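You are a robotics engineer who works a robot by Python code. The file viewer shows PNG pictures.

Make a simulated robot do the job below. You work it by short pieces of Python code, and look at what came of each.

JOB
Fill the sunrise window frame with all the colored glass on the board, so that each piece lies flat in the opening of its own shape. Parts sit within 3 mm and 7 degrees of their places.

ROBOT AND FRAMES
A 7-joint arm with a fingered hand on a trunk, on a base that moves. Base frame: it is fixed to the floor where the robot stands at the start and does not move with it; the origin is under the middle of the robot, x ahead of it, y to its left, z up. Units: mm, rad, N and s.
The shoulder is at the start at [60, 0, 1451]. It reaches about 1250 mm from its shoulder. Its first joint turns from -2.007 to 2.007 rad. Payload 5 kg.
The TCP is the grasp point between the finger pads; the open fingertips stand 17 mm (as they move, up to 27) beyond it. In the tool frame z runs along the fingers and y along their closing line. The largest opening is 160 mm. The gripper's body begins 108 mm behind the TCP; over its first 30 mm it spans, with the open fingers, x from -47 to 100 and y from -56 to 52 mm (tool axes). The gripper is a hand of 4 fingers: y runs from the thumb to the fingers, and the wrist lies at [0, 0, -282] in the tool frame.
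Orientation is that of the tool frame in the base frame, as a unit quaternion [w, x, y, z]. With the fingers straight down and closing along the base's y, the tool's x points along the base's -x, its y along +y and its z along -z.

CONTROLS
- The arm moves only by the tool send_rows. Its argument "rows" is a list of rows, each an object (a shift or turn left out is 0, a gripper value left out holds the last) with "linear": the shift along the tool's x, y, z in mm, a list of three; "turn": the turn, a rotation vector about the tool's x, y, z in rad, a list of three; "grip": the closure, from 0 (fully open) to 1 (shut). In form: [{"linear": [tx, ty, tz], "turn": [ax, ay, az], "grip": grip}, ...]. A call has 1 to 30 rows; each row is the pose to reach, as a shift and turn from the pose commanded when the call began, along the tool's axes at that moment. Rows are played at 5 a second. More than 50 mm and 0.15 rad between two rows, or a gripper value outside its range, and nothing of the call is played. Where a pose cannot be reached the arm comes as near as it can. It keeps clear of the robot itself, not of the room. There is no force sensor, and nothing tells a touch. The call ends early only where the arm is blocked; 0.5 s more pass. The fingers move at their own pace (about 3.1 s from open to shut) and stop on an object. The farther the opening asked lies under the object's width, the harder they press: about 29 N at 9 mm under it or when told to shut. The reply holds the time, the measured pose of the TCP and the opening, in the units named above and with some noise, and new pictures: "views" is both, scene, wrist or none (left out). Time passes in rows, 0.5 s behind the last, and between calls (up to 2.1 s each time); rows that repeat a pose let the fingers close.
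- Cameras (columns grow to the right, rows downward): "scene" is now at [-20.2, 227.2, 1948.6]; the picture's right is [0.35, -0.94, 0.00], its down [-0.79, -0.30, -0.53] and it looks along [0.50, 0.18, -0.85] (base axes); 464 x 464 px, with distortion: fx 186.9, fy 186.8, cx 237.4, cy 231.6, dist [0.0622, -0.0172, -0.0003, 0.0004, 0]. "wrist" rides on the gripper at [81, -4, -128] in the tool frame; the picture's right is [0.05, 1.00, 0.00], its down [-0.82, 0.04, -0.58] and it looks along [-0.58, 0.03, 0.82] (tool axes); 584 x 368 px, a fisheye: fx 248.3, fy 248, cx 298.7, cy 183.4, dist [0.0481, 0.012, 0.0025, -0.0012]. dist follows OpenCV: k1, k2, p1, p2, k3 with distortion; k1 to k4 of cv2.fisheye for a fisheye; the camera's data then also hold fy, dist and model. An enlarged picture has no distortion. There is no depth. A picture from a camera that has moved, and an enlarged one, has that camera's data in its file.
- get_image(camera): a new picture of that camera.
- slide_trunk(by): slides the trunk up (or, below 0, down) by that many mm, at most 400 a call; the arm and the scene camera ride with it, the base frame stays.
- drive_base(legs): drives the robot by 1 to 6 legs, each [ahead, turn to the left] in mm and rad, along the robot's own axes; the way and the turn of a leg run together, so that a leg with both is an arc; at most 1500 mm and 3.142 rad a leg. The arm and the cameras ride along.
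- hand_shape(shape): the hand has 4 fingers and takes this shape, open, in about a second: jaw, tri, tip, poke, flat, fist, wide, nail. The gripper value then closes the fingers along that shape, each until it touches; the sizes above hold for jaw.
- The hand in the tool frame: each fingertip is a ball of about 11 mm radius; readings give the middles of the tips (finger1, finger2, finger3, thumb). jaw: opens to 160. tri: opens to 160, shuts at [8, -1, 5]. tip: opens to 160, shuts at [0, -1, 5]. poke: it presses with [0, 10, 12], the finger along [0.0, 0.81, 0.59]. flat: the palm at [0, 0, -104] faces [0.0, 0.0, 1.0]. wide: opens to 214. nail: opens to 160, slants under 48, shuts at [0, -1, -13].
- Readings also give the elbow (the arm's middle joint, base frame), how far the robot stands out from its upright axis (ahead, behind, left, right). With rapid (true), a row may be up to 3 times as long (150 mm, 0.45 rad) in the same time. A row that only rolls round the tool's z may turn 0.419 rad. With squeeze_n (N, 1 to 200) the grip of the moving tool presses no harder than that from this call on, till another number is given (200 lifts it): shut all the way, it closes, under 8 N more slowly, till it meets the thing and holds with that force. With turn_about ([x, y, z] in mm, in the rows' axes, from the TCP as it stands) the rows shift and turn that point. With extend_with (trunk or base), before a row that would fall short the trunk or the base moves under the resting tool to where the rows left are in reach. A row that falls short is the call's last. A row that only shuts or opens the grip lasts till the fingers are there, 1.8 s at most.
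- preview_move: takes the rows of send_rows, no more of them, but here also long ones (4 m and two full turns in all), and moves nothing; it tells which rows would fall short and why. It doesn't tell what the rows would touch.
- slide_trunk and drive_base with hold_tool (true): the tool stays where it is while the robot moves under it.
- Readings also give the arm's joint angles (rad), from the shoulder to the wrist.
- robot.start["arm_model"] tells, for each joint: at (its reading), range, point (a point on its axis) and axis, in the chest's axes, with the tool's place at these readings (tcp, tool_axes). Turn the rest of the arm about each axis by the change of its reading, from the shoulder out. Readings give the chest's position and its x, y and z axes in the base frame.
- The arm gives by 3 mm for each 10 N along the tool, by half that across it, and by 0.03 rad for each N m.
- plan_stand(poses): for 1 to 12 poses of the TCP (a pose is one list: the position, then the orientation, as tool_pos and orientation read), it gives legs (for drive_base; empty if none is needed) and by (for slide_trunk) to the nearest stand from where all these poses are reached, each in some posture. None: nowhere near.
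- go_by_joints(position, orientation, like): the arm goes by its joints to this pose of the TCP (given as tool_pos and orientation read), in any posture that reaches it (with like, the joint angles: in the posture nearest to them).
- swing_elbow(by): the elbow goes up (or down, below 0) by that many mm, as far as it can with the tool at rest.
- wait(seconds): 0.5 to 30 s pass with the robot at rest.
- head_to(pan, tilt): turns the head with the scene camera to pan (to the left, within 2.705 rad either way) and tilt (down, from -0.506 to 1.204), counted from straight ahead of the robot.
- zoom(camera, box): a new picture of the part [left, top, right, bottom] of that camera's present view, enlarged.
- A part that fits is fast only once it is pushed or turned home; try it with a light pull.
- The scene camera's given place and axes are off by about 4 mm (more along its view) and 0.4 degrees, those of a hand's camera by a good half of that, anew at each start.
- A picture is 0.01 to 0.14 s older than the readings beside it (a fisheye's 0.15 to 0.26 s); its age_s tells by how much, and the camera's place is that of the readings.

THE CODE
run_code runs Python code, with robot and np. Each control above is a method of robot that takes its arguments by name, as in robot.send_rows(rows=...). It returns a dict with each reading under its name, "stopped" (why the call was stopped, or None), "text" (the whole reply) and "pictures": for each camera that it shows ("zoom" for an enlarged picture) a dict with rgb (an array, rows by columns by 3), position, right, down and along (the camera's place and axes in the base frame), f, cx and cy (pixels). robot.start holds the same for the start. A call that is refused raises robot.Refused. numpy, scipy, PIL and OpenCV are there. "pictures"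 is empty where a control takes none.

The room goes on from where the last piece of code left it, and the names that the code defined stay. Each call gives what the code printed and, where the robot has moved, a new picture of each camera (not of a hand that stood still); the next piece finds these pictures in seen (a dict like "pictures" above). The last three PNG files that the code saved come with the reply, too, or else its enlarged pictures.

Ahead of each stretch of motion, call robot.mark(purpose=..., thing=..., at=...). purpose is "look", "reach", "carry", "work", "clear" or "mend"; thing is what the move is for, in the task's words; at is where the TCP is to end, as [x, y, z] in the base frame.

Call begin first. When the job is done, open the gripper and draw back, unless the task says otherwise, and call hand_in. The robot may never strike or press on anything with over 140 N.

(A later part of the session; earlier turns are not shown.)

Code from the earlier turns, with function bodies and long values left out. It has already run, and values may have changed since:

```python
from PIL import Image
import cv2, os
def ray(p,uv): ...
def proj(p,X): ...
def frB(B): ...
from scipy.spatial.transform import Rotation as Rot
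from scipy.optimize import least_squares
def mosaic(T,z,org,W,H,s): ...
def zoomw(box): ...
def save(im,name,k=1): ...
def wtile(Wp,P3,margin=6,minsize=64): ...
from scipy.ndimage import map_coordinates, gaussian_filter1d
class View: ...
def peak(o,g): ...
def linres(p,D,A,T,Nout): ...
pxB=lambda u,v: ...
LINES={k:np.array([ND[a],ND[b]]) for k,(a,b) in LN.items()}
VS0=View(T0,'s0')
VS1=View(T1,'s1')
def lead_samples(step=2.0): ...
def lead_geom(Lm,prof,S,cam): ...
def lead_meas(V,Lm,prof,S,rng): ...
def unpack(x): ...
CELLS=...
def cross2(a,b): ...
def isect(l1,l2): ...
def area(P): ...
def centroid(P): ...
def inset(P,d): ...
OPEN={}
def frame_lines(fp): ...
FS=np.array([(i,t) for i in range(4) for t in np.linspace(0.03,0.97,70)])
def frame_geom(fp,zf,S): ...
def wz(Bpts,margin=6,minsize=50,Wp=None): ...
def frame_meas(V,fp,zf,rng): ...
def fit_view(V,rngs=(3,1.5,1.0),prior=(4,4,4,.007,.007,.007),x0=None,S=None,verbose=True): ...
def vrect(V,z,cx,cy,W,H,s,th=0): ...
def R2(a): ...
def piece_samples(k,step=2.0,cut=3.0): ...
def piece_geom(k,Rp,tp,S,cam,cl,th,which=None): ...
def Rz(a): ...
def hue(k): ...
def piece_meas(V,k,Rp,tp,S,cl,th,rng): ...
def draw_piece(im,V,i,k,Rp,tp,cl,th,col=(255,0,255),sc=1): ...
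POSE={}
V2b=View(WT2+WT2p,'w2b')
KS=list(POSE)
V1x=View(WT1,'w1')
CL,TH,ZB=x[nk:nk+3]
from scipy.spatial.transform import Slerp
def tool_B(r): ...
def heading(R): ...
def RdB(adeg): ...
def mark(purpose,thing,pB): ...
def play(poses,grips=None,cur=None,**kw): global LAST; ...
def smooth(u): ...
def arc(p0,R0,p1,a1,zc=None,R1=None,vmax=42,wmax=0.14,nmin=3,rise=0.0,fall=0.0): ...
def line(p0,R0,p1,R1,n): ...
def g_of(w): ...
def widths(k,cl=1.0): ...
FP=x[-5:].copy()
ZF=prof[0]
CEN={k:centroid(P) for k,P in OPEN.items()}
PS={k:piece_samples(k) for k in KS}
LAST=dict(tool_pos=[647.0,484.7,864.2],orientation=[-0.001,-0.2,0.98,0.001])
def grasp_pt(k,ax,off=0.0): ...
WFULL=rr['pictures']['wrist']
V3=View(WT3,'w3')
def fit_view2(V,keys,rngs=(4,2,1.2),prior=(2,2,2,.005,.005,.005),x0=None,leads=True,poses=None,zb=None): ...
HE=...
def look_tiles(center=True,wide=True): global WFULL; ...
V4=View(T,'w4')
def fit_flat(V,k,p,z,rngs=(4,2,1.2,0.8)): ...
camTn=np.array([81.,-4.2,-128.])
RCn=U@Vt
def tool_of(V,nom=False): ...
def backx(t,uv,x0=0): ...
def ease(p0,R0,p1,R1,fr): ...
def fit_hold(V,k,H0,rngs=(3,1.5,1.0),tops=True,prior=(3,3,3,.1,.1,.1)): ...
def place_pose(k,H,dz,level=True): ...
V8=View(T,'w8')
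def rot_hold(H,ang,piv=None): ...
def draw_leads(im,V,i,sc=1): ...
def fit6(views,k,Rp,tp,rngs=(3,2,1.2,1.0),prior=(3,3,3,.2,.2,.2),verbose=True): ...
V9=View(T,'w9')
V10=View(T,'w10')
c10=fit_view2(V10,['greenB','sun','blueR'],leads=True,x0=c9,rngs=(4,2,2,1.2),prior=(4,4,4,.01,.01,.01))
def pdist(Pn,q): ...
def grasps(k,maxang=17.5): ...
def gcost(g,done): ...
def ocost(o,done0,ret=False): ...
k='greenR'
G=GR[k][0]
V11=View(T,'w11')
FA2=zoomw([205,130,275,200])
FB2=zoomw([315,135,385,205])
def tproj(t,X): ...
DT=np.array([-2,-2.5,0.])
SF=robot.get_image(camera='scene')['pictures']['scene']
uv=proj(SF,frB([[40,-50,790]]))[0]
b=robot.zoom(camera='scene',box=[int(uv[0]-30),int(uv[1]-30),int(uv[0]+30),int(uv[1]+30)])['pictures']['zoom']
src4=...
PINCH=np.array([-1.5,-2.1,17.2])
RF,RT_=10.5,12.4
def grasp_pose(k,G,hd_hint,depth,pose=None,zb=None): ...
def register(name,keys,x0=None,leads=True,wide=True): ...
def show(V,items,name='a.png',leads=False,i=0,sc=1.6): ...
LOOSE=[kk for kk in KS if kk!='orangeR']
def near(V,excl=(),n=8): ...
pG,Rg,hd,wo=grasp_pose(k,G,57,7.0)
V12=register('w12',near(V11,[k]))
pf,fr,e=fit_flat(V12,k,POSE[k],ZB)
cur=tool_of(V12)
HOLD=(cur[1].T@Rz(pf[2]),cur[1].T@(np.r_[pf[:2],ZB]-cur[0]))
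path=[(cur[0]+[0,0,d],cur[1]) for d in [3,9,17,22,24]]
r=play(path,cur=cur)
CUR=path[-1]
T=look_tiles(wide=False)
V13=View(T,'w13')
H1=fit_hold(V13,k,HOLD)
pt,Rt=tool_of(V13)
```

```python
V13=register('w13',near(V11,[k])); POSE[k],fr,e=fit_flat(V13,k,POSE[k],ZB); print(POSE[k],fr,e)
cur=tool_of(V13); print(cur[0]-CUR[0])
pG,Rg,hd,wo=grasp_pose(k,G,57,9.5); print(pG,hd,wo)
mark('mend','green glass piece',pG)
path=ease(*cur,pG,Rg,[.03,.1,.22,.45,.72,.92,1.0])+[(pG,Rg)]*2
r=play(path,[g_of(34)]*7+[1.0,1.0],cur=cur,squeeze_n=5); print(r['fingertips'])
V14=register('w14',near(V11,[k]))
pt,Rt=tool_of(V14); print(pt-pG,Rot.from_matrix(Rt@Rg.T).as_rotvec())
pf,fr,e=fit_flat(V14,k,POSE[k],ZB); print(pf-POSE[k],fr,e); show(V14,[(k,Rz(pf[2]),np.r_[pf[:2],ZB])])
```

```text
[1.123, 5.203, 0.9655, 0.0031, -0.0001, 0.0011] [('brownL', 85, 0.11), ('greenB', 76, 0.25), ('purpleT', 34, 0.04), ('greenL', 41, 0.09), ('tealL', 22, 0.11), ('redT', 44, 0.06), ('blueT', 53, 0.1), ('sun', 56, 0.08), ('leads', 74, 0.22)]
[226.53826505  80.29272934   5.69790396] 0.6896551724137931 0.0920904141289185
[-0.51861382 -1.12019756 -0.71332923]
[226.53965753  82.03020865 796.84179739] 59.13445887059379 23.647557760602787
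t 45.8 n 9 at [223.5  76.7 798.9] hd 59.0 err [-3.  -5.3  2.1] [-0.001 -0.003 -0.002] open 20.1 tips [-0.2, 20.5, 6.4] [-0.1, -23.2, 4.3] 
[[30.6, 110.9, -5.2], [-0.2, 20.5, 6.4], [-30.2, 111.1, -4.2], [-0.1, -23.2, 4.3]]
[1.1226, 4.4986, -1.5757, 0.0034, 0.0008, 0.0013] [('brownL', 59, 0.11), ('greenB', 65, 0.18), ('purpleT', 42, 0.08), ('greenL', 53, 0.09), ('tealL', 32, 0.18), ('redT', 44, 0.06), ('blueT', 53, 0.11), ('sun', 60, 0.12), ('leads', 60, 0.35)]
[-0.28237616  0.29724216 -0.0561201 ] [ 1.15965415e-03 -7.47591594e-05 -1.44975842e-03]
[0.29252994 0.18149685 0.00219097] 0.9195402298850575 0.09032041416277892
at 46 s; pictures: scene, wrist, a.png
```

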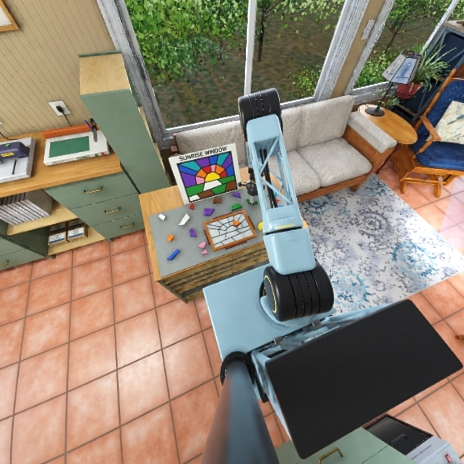

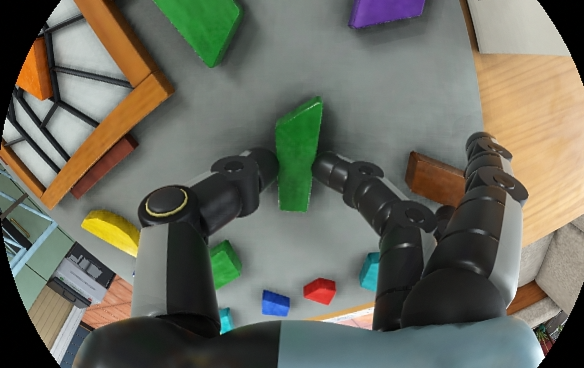

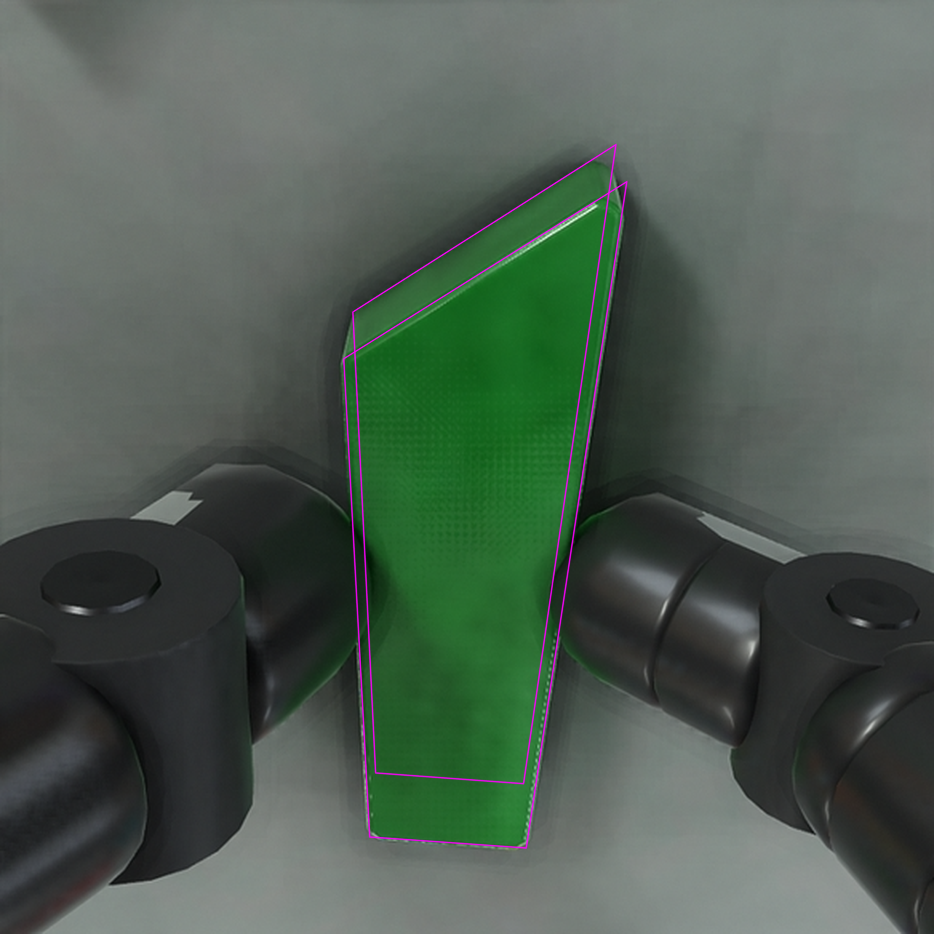

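```python
cur=tool_of(V14); HOLD=(cur[1].T@Rz(pf[2]),cur[1].T@(np.r_[pf[:2],ZB]-cur[0])); print(HOLD[1])
pP,RP=place_pose(k,HOLD,26,level=False); print(pP,heading(RP))
def carry_path(cur,p1,R1,zc,vmax=40,wmax=0.14):
    """lift straight, sweep over at height zc, sink to p1 with a soft end"""
    p0,R0=cur; a0=heading(R0); a1=heading(R1)
    t0=Rot.from_matrix(RdB(a0).T@R0).as_rotvec(); t1=Rot.from_matrix(RdB(a1).T@R1).as_rotvec()
    D=np.linalg.norm((p1-p0)[:2]); A=abs(np.radians(a1-a0))
    for n in range(6,40):
        u=(np.arange(1,n+1)-0.5)/n; v=np.minimum(1,np.minimum(np.sin(np.minimum(u*n/3.5,1)*np.pi/2)**2,np.sin(np.minimum((1-u)*n/4.5,1)*np.pi/2)**2)); s=np.cumsum(v)/v.sum()
        st=np.diff(np.r_[0,s]).max()
        if st*D<=vmax and st*A<=wmax: break
    s=np.r_[0,0,s]; out=[]; N=len(s); up=[0.1,0.33,0.62,0.86,1.0]
    for i,f in enumerate(s):
        z=p0[2]+(zc-p0[2])*(up[i] if i<5 else 1); j=N-1-i
        if j<5: z=p1[2]+(z-p1[2])*[0,0.06,0.28,0.6,0.87][j]
        out.append((np.r_[(p0+(p1-p0)*f)[:2],z],RdB(a0+(a1-a0)*f)@Rot.from_rotvec(t0+(t1-t0)*f).as_matrix()))
    return out
path=carry_path(cur,pP,RP,836); print(len(path),[np.round(q[0]).tolist() for q in path])
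mark('carry','green glass piece',pP-[0,0,26])
r=play(path,cur=cur); print(r['fingertips']); CUR=path[-1]
V15=register('w15',near(V14,[k],0)+['sun','blueR','greenL']); pt,Rt=tool_of(V15); print(pt-pP,Rot.from_matrix(Rt@RP.T).as_rotvec())
H1=fit_hold(V15,k,HOLD); show(V15,[(k,Rt@H1[0],pt+Rt@H1[1])] if H1 else [],leads=True)
```

```text
[-1.45582529 -1.31564555 20.52057719]
[  88.70428023 -100.93847504  826.74227968] 92.46001159899936
12 [[226.0, 82.0, 801.0], [226.0, 82.0, 810.0], [225.0, 81.0, 821.0], [216.0, 69.0, 831.0], [198.0, 44.0, 836.0], [175.0, 14.0, 836.0], [152.0, -17.0, 836.0], [129.0, -47.0, 835.0], [109.0, -74.0, 832.0], [95.0, -92.0, 829.0], [89.0, -100.0, 827.0], [89.0, -101.0, 827.0]]
t 48.6 n 12 at [  89.2 -106.2  828.6] hd 92.5 err [ 0.5 -5.2  1.9] [-0.007 -0.     0.001] open 20.0 tips [-0.2, 20.5, 6.4] [0.0, -21.5, 4.8] 
[[30.5, 100.2, 1.7], [-0.2, 20.5, 6.4], [-30.7, 99.9, 2.4], [0.0, -21.5, 4.8]]
[-0.55, 4.8176, -2.2446, -0.0003, -0.0029, -0.0037] [('sun', 70, 0.06), ('blueR', 65, 0.15), ('greenL', 107, 0.1), ('leads', 166, 0.03)]
[-0.8223977  -1.58624043  1.62680065] [-0.00879556  0.00030001 -0.00116177]
hold: d [ 0.488  0.244 -0.804 -0.006  0.01  -0.001] sd [0.184 0.052 0.243 0.017 0.005 0.001] 83 / 87 res 0.039
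at 49 s; pictures: scene, wrist, a.png
```

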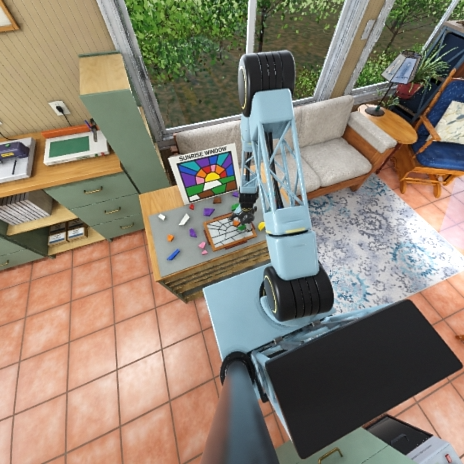

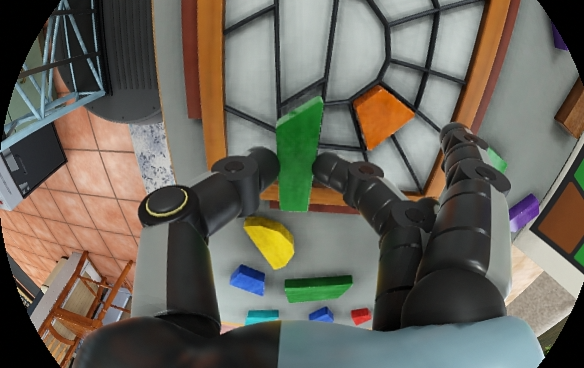

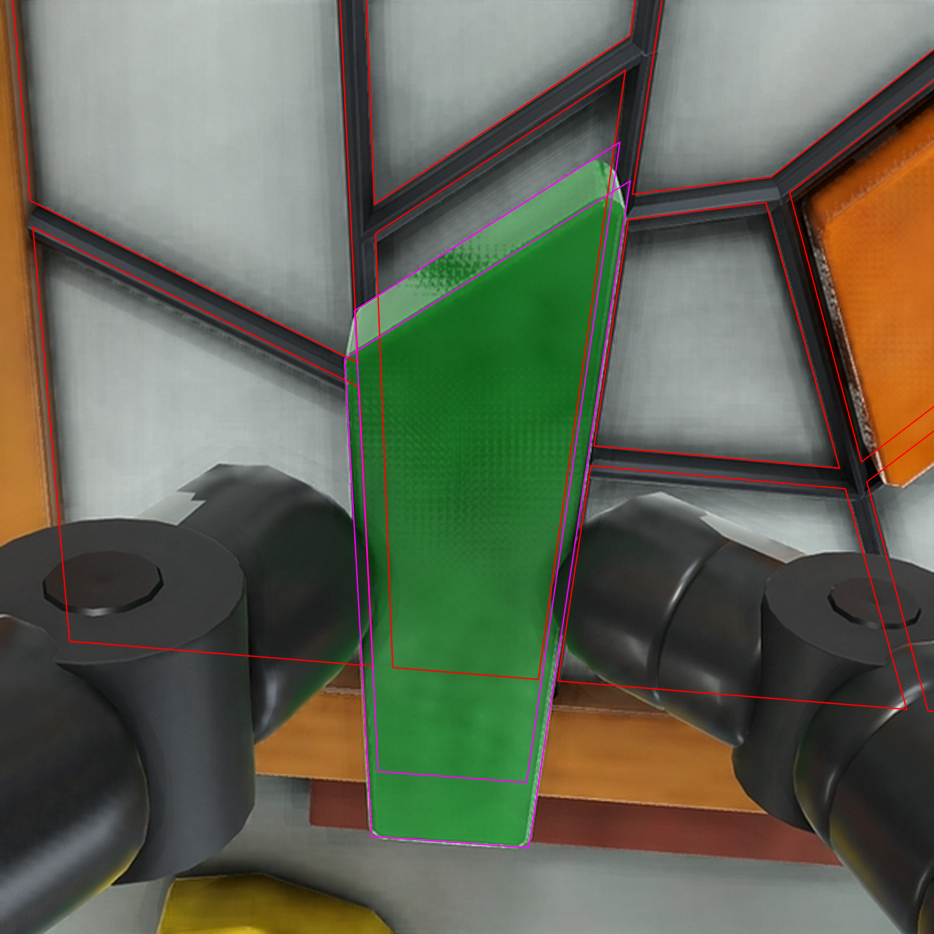

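```python
H1=fit_hold(V15,k,HOLD,prior=(1,1,0.25,.02,.05,.05))
cur=tool_of(V15); pP,RP=place_pose(k,H1,0.5,level=False)
RP0=RP.copy()
path=ease(*cur,pP,RP,[.2,.45,.68,.85,.96,1.0])
for i,(q,f) in enumerate(zip(path,[.45,.85,1,1,1,1])): path[i]=(np.r_[(cur[0]+(pP-cur[0])*f)[:2],q[0][2]],Slerp([0,1],Rot.from_matrix([cur[1],RP]))(f).as_matrix())
r=play(path,cur=cur); print(r['fingertips']); CUR=path[-1]
V16=register('w16',['sun','blueR','greenL']); pt,Rt=tool_of(V16); print(pt-pP,Rot.from_matrix(Rt@RP.T).as_rotvec())
H2=fit_hold(V16,k,H1,prior=(1,1,0.25,.02,.05,.05)); print(pt+Rt@H2[1]-np.r_[CEN[k],ZF],Rot.from_matrix(Rt@H2[0]).as_rotvec())
show(V16,[(k,Rt@H2[0],pt+Rt@H2[1])],leads=True)
```

```text
hold: d [ 0.435  0.236 -0.723 -0.003  0.01  -0.001] sd [0.153 0.043 0.236 0.013 0.005 0.001] 83 / 87 res 0.035
t 50.0 n 6 at [  89.2 -103.1  806.3] hd 92.6 err [ 0.  -2.   5.8] [ 0.007 -0.007  0.004] open 21.4 tips [-1.1, 19.8, 5.0] [-1.0, -22.6, 4.4] 
[[30.5, 100.2, 1.7], [-1.1, 19.8, 5.0], [-30.7, 99.9, 2.4], [-1.0, -22.6, 4.4]]
[0.3597, 3.7845, -1.9802, -0.0004, 0.0001, -0.0002] [('sun', 70, 0.07), ('blueR', 65, 0.17), ('greenL', 107, 0.14), ('leads', 124, 0.04)]
[-0.18581088  1.14880593  3.5163199 ] [ 0.00732103 -0.00438426  0.00300869]
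hold: d [-0.102 -0.183 -0.382 -0.042 -0.001 -0.001] sd [0.204 0.048 0.278 0.017 0.005 0.001] 80 / 87 res 0.04
[1.54234179e-03 1.49110554e+00 4.40622982e+00] [0.05104457 0.00588883 0.00457634]
at 50 s; pictures: scene, wrist, a.png
```

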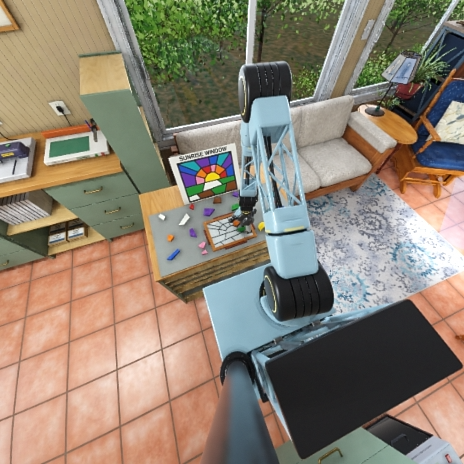

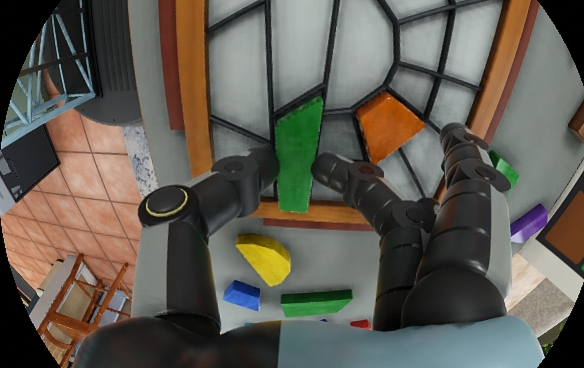

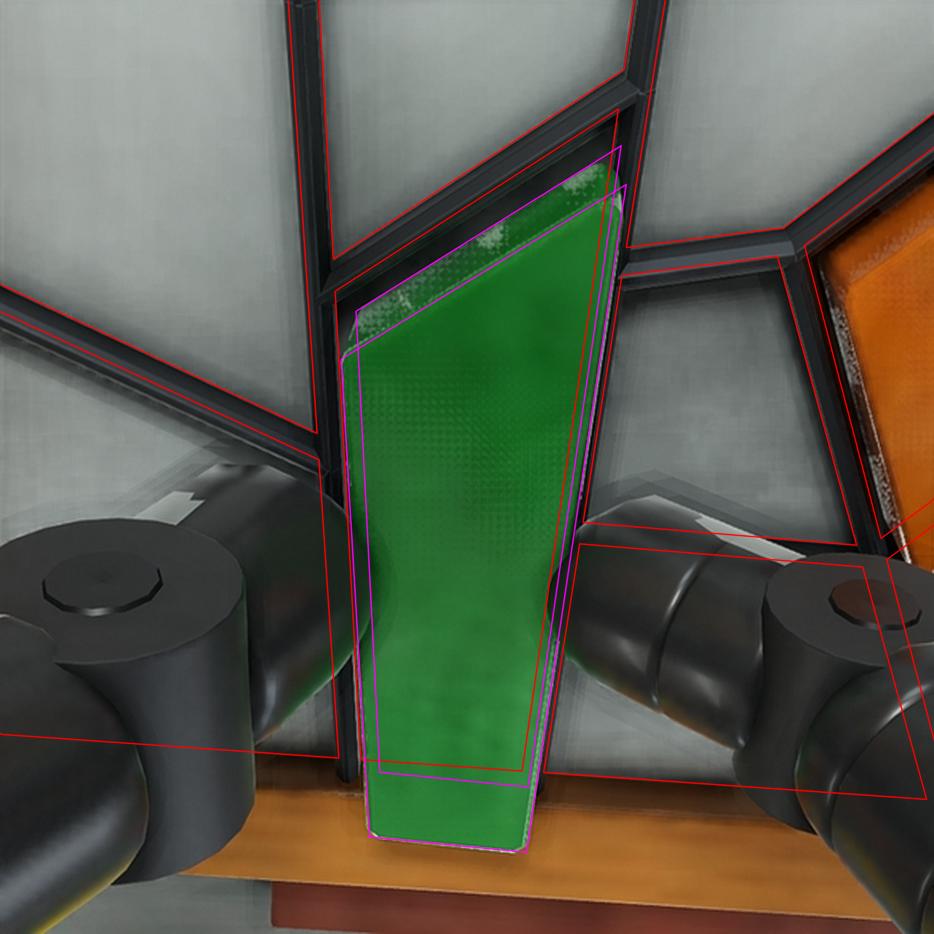

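```python
p,R=CUR; R1=Rz(-0.003)@R
path=[(p+[0,-0.6,3.6],R1),(p+[0,-1.2,4.0],R1),(p+[0,-1.2,2.6],R1),(p+[0,-1.2,1.3],R1),(p+[0,-1.2,0.8],R1)]
r=play(path,cur=CUR); print(r['fingertips']); CUR=path[-1]
V17=register('w17',['sun','blueR','greenL']); pt,Rt=tool_of(V17); print(pt-CUR[0],Rot.from_matrix(Rt@CUR[1].T).as_rotvec())
H2=fit_hold(V17,k,H1,prior=(1,1,0.25,.02,.05,.05)); print(pt+Rt@H2[1]-np.r_[CEN[k],ZF],Rot.from_matrix(Rt@H2[0]).as_rotvec())
show(V17,[(k,Rt@H2[0],pt+Rt@H2[1])],leads=True)
```

```text
t 51.2 n 5 at [  89.  -104.8  804.7] hd 92.5 err [-0.2 -2.4  3.4] [ 0.006 -0.006  0.005] open 21.4 tips [-1.1, 19.8, 5.0] [-1.0, -22.6, 4.4] 
[[30.5, 100.2, 1.7], [-1.1, 19.8, 5.0], [-30.7, 99.9, 2.4], [-1.0, -22.6, 4.4]]
[-0.2904, 4.1259, -1.6157, -0.0012, -0.0016, -0.0002] [('sun', 70, 0.07), ('blueR', 65, 0.17), ('greenL', 107, 0.13), ('leads', 133, 0.03)]
[-1.13319749  0.93100486  2.86975001] [ 0.00629547 -0.00436587  0.00593138]
hold: d [-0.389 -0.159 -0.011 -0.027  0.002 -0.001] sd [0.175 0.052 0.185 0.017 0.005 0.001] 82 / 87 res 0.037
[-0.67349289 -0.04324106  4.18513788] [0.03468399 0.00758701 0.00369102]
at 51 s; pictures: scene, wrist, a.png
```

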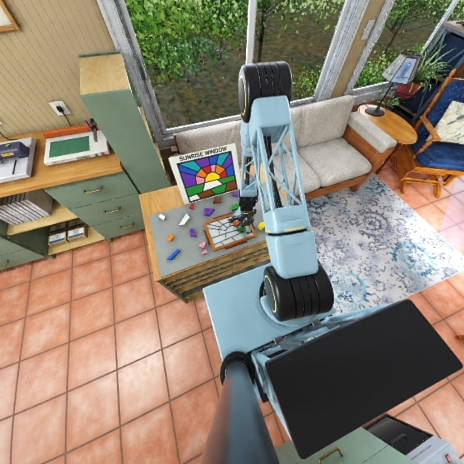

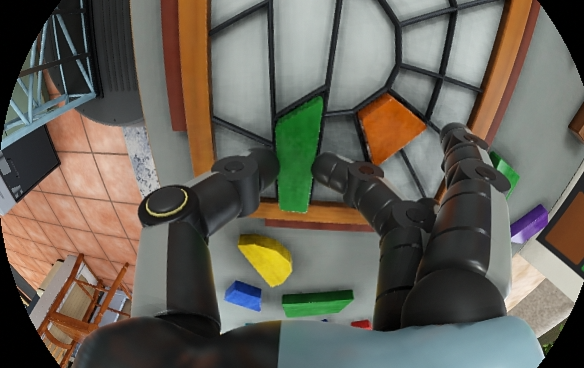

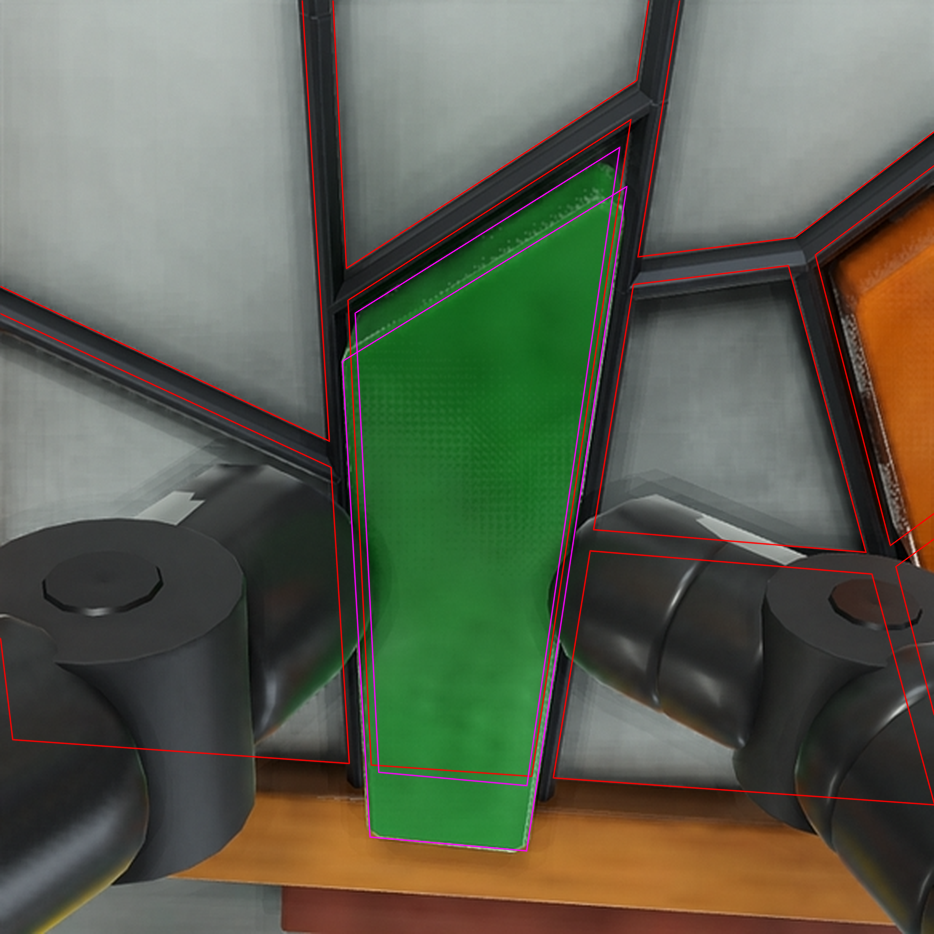

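```python
p,R=CUR
mark('clear','green glass piece',p+[0,0,30])
path=[(p+[0,0,d],R) for d in [2.5,2.8,4,12,24,30]]
r=play(path,[None]+[g_of(30)]*5,cur=CUR); CUR=path[-1]; LOOSE.remove(k)
V18=register('w18',['sun','blueR','greenL']); pt,Rt=tool_of(V18); print(pt-CUR[0],Rot.from_matrix(Rt@CUR[1].T).as_rotvec())
show(V18,[(k,np.eye(3),np.r_[CEN[k],ZF])],leads=False)
def backfull(uv,x0):
    p=dict(WFULL); p.update(position=camTn,right=RCn[0],down=RCn[1],along=RCn[2]); d=ray(p,uv)[0]; return np.round(camTn+d*(x0-camTn[0])/d[0],1)
print('thumb mid joint',backfull([153,202],14),'distal',backfull([219,167],12),'finger mid',backfull([428,218],12),'distal',backfull([376,171],11))
im=vrect(V1x,ZB,0,235,500,60,3); save(im,'b.png')
```

```text
t 53.6 n 6 at [  90.  -105.8  832. ] hd 92.5 err [ 0.8 -3.4  0.7] [ 0.001 -0.004  0.005] open 28.5 tips [0.8, 25.3, 5.4] [-0.6, -27.2, 3.8] 
[0.7801, 1.4232, -0.7203, 0.002, -0.002, 0.0001] [('sun', 70, 0.05), ('blueR', 65, 0.14), ('greenL', 107, 0.1), ('leads', 181, 0.03)]
[-0.07550301 -0.6604684  -0.34444257] [ 0.00331966 -0.00331598  0.00605548]
thumb mid joint [ 14.  -65.2 -52.4] distal [ 12.  -43.2 -18.7] finger mid [ 12.   57.5 -53.5] distal [ 11.   42.4 -14.3]
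at 54 s; pictures: scene, wrist, a.png, b.png
```

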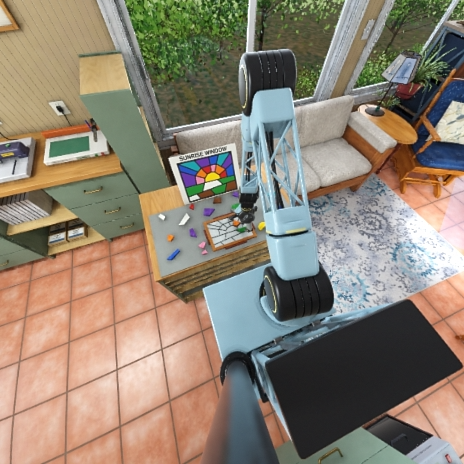

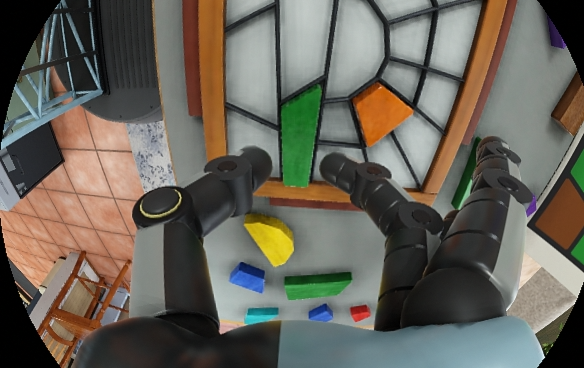

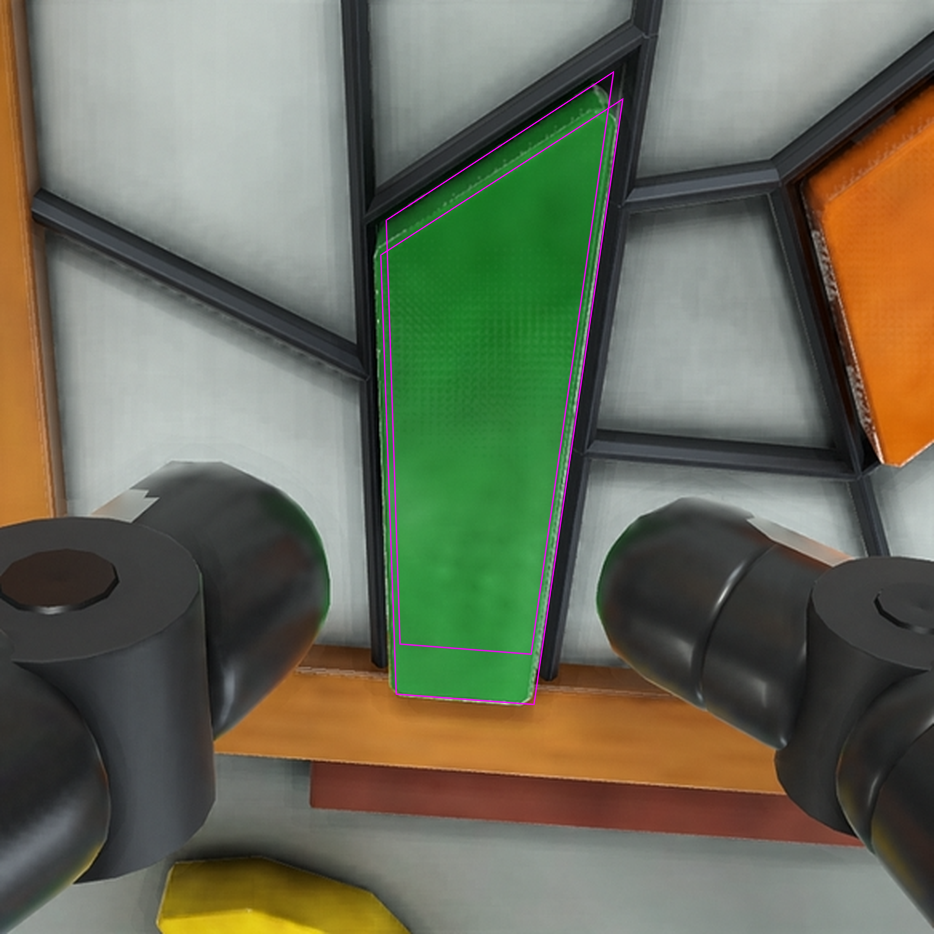

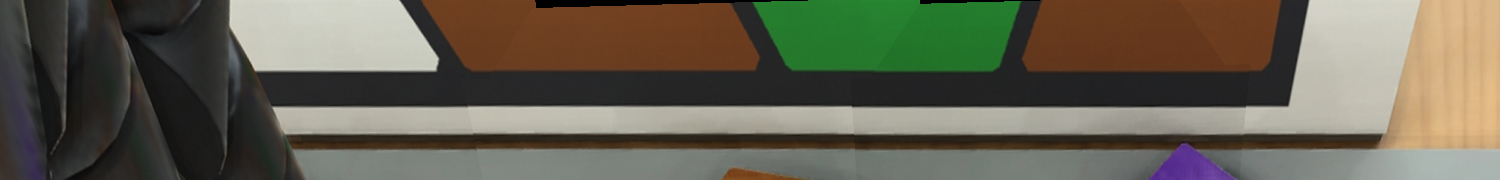

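```python
src5=r'''
OS=np.array([(i,t) for i in range(4) for t in np.r_[np.linspace(0.015,0.985,60)]])
def outer_geom(op,S):
    d,zt=op; fp=np.array(FP); fp[3:]+=2*d; X,T,N=frame_geom(fp,zt,S); return X,T,-N
def outer_meas(V,op,rng):
    X,T,N=outer_geom(op,OS); idx=[];D=[]
    vis=((V.p-X)*N).sum(1)<-3
    for m,q in enumerate(V.profiles(X,T,N,rng)):
        if q is None or not vis[m]: continue
        i,uv,nn,o,col,sc=q; y=-(col[:,1]-col[:,2])/np.sqrt(col.mean(1)+25)*11
        g=gaussian_filter1d(y,2.0,order=1); e,s_,j=peak(o,g)
        if e is None or s_<2.5: continue
        ci=col[max(j-8,0)]; co=col[min(j+8,len(o)-1)]
        if not(ci[0]>ci[1]>ci[2] and ci[1]-ci[2]>25 and abs(co[1]-co[2])<16): continue
        idx.append(m); D.append(V.cray(i,uv+nn*e))
    return np.array(idx,int),np.array(D).reshape(-1,3)
'''
exec(src5)
VL=[V1x,V2b,V3,V8,V9,V10,V15,V16,V17,V18]; op=np.array([18.,786.5])
for rng in [2,1,0.8]:
    M=[(V,)+outer_meas(V,op,rng) for V in VL]; M=[m for m in M if len(m[1])>5]
    s=least_squares(lambda op:np.concatenate([linres(V.p,D@V.R,*outer_geom(op,OS[idx]))/0.15 for V,idx,D in M]),op,loss='cauchy'); op=s.x
    print(op,np.median(np.abs(s.fun))*0.15)
for V,idx,D in M:
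    r_=linres(V.p,D@V.R,*outer_geom(op,OS[idx])); print(V.name,[(int((OS[idx,0]==i).sum()),float(np.round(np.median(r_[OS[idx,0]==i]),2))) for i in range(4) if (OS[idx,0]==i).any()])
OP=op
for (p,R),pc,Rc,pn,Rn in HE[7:]:
    Rv=Rc.T@RCn; pv=pc-Rv@camTn
    print(round(heading(R)),np.round(p),np.round(pv-p,1),np.round(Rot.from_matrix(Rv@R.T).as_rotvec(),4))
```

```text
[ 17.51083422 786.34477984] 0.14113249898912272
[ 17.50910051 786.34535315] 0.13903578476079304
[ 17.5085179  786.34641294] 0.1389308194343215
w1 [(14, -0.77), (56, 0.06), (60, -0.11), (60, 0.02)]
w2b [(50, 0.05), (46, -0.0), (21, -0.09)]
w3 [(15, -0.1)]
w8 [(43, -0.68), (47, 0.09), (33, 0.37)]
w9 [(41, -0.68), (49, 0.14), (33, 0.39)]
w10 [(34, -0.5), (49, 0.2), (31, 0.0)]
w15 [(34, -0.94), (14, -0.07), (26, -0.04)]
w16 [(30, -0.91), (28, 0.02), (16, 0.09)]
w17 [(30, -0.89), (30, 0.02), (16, 0.1)]
w18 [(33, -0.96), (26, -0.08), (41, -0.1)]
47 [ 55. -45. 806.] [ 1.   5.1 -1.3] [0.0067 0.0005 0.0003]
47 [ 59. -49. 792.] [ 1.8  5.2 -1.6] [ 0.004  -0.0015  0.0003]
57 [225.  80. 826.] [ 2.4  4.5 -1. ] [ 0.004  -0.0006  0.0037]
57 [227.  79. 802.] [ 1.3  5.9 -1.1] [0.0047 0.0014 0.0043]
57 [226.  79. 826.] [ 1.4  4.7 -1.6] [0.0028 0.0012 0.0044]
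59 [224.  77. 799.] [ 2.7  5.6 -2.1] [0.0025 0.0024 0.0004]
92 [  89. -106.  829.] [-1.3  3.7 -0.2] [-0.0016  0.0003 -0.0017]
93 [  89. -103.  806.] [-0.2  3.1 -2.3] [ 0.0001  0.0028 -0.0006]
92 [  89. -105.  805.] [-0.9  3.3 -0.5] [0.0002 0.0011 0.001 ]
92 [  90. -106.  832.] [-0.9  2.7 -1. ] [0.0027 0.0011 0.0012]
at 54 s; pictures: none, as the robot has not moved
```

```python
xx=np.r_[FP,OP]; xx[1]+=0.4; xx[4]-=0.8
for rng in [1.0,0.7]:
    FP=xx[:5].copy(); MI=[(V,)+frame_meas(V,xx[:5],ZF,rng) for V in VL]; MI=[m for m in MI if len(m[1])>3]
    MO=[(V,)+outer_meas(V,xx[5:],rng) for V in VL]; MO=[m for m in MO if len(m[1])>5]
    def rs(xx):
        global FP
        FP=xx[:5].copy()
        return np.concatenate([linres(V.p,D@V.R,*frame_geom(xx[:5],ZF,FS[idx]))/0.15 for V,idx,D in MI]+[linres(V.p,D@V.R,*outer_geom(xx[5:],OS[idx]))/0.15 for V,idx,D in MO])
    s=least_squares(rs,xx,loss='cauchy',x_scale=[1,1,.01,1,1,1,1]); xx=s.x; print(np.round(xx,3),np.median(np.abs(s.fun))*0.15)
FP=xx[:5].copy(); OP=xx[5:].copy()
for V,idx,D in MI:
    r_=linres(V.p,D@V.R,*frame_geom(FP,ZF,FS[idx])); print(V.name,[(i,int((FS[idx,0]==i).sum()),float(np.round(np.median(r_[FS[idx,0]==i]),2))) for i in range(4) if (FS[idx,0]==i).any()])
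for kk,l in zip(['FB','FR','FT','FL'],frame_lines(FP)): LINES[kk]=l.copy()
oldC=dict(CEN)
for kk,ls in CELLS.items():
    P=np.array([isect(LINES[ls[i-1]],LINES[ls[i]]) for i in range(len(ls))]); OPEN[kk]=inset(P,[0 if l[0]=='F' else 1.5 for l in ls])
CEN={kk:centroid(P) for kk,P in OPEN.items()}; SHAPE0={kk:inset(OPEN[kk],1.1)-CEN[kk] for kk in OPEN}; PS={kk:piece_samples(kk) for kk in KS}
FIN={kk:inset(OPEN[kk],1.0) for kk in OPEN}; GR={kk:grasps(kk) for kk in OPEN}
for kk in ['brownL','brownR','greenB','whiteB']:
    p=POSE[kk].copy(); VV_=[(V,0.15) for V in [V1x,V2b,V3,V4,V8,V11]]+[(VS0,0.5),(VS1,0.5)]
    for rng in [1.0]:
        M=[(V,sg)+piece_meas(V,kk,Rz(p[2]),np.r_[p[:2],ZB],PS[kk],CL,TH,rng) for V,sg in VV_]; M=[m for m in M if len(m[2])>8]
        s=least_squares(lambda p:np.concatenate([linres(V.p,D@V.R,*piece_geom(kk,Rz(p[2]),np.r_[p[:2],ZB],PS[kk][idx],V.p,CL,TH)[:3])/sg for V,sg,idx,D in M]),p,loss='cauchy'); p=s.x
    print(kk,np.round(p-POSE[kk],2),np.median(np.abs(s.fun))); POSE[kk]=p
```

```text
Traceback (most recent call last):
  File "code54", line 4, in <module>
    FP=xx[:5].copy(); MI=[(V,)+frame_meas(V,xx[:5],ZF,rng) for V in VL]; MI=[m for m in MI if len(m[1])>3]
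                               ~~~~~~~~~~^^^^^^^^^^^^^^^^^
  File "code18", line 9, in frame_meas
    if e is None or s_<2.5 or np.ptp(col[-1])>25 or col[-1].mean()<60 or y[j+5:].min()<-25: continue
                                                                         ~~~~~~~~~~~^^
ValueError: zero-size array to reduction operation minimum which has no identity
at 54 s; pictures: none, as the robot has not moved
```

```python
def frame_meas(V,fp,zf,rng):
    X,T,N=frame_geom(fp,zf,FS); idx=[];D=[]
    vis=((V.p-X)*N).sum(1)>0.08*(V.p[2]-zf)
    for k,q in enumerate(V.profiles(X,T,N,rng)):
        if q is None or not vis[k]: continue
        i,uv,nn,o,col,sc=q; y=-(col[:,0]-col[:,2])/(col.sum(1)+20)*300
        g=gaussian_filter1d(y,1.5,order=1); e,s_,j=peak(o,g)
        if e is None or s_<2.5 or np.ptp(col[-1])>25 or col[-1].mean()<60 or y[min(j+5,len(y)-1):].min()<-25: continue
        idx.append(k); D.append(V.cray(i,uv+nn*e))
    return np.array(idx,int),np.array(D).reshape(-1,3)
for rng in [1.0,0.7]:
    FP=xx[:5].copy(); MI=[(V,)+frame_meas(V,xx[:5],ZF,rng) for V in VL]; MI=[m for m in MI if len(m[1])>3]
    MO=[(V,)+outer_meas(V,xx[5:],rng) for V in VL]; MO=[m for m in MO if len(m[1])>5]
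    def rs(xx):
        global FP
        FP=xx[:5].copy()
        return np.concatenate([linres(V.p,D@V.R,*frame_geom(xx[:5],ZF,FS[idx]))/0.15 for V,idx,D in MI]+[linres(V.p,D@V.R,*outer_geom(xx[5:],OS[idx]))/0.15 for V,idx,D in MO])
    s=least_squares(rs,xx,loss='cauchy',x_scale=[1,1,.01,1,1,1,1]); xx=s.x; print(np.round(xx,3),np.median(np.abs(s.fun))*0.15)
FP=xx[:5].copy(); OP=xx[5:].copy()
for V,idx,D in MI:
    r_=linres(V.p,D@V.R,*frame_geom(FP,ZF,FS[idx])); print(V.name,[(i,int((FS[idx,0]==i).sum()),float(np.round(np.median(r_[FS[idx,0]==i]),2))) for i in range(4) if (FS[idx,0]==i).any()])
for kk,l in zip(['FB','FR','FT','FL'],frame_lines(FP)): LINES[kk]=l.copy()
for kk,ls in CELLS.items():
    P=np.array([isect(LINES[ls[i-1]],LINES[ls[i]]) for i in range(len(ls))]); OPEN[kk]=inset(P,[0 if l[0]=='F' else 1.5 for l in ls])
CEN={kk:centroid(P) for kk,P in OPEN.items()}; SHAPE0={kk:inset(OPEN[kk],1.1)-CEN[kk] for kk in OPEN}; PS={kk:piece_samples(kk) for kk in KS}
FIN={kk:inset(OPEN[kk],1.0) for kk in OPEN}; GR={kk:grasps(kk) for kk in OPEN}
for kk in ['brownL','brownR','greenB','whiteB']:
    p=POSE[kk].copy(); VV_=[(V,0.15) for V in [V1x,V2b,V3,V4,V8,V11]]+[(VS0,0.5),(VS1,0.5)]
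    for rng in [1.0]:
        M=[(V,sg)+piece_meas(V,kk,Rz(p[2]),np.r_[p[:2],ZB],PS[kk],CL,TH,rng) for V,sg in VV_]; M=[m for m in M if len(m[2])>8]
        s=least_squares(lambda p:np.concatenate([linres(V.p,D@V.R,*piece_geom(kk,Rz(p[2]),np.r_[p[:2],ZB],PS[kk][idx],V.p,CL,TH)[:3])/sg for V,sg,idx,D in M]),p,loss='cauchy'); p=s.x
    print(kk,np.round(p-POSE[kk],2),np.median(np.abs(s.fun))); POSE[kk]=p
```

```text
[  5.899 -70.418  -0.    249.105 178.57   17.344 786.409] 0.07027146297144782
[  5.898 -70.417  -0.    249.109 178.568  17.348 786.405] 0.06837957120794158
w1 [(0, 14, -0.84), (1, 18, 0.21), (2, 65, 0.06), (3, 61, -0.03)]
w2b [(0, 27, 0.02), (1, 55, 0.13), (2, 49, 0.02), (3, 54, 0.01)]
w3 [(2, 16, 0.06)]
w8 [(0, 50, -0.06), (1, 42, -0.07), (3, 33, 0.06)]
w9 [(0, 51, -0.01), (1, 46, -0.08), (3, 35, 0.07)]
w10 [(0, 46, 0.08), (1, 48, -0.11), (2, 37, -0.53)]
w15 [(0, 40, 0.0), (1, 8, -0.06), (2, 41, -0.02)]
w16 [(0, 35, -0.08), (1, 11, -0.03), (2, 34, -0.02)]
w17 [(0, 35, -0.07), (1, 13, -0.02), (2, 34, -0.01)]
w18 [(0, 41, 0.03), (1, 12, 0.0), (2, 45, -0.02)]
brownL [-0.32  0.06  0.  ] 0.7296793459820113
brownR [-0.04 -0.07  0.  ] 0.5902451340527743
greenB [ 0.05 -0.13 -0.  ] 0.6049844493266695
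whiteB [ 0.16 -0.51 -0.  ] 0.3437937118319212
at 54 s; pictures: none, as the robot has not moved
```

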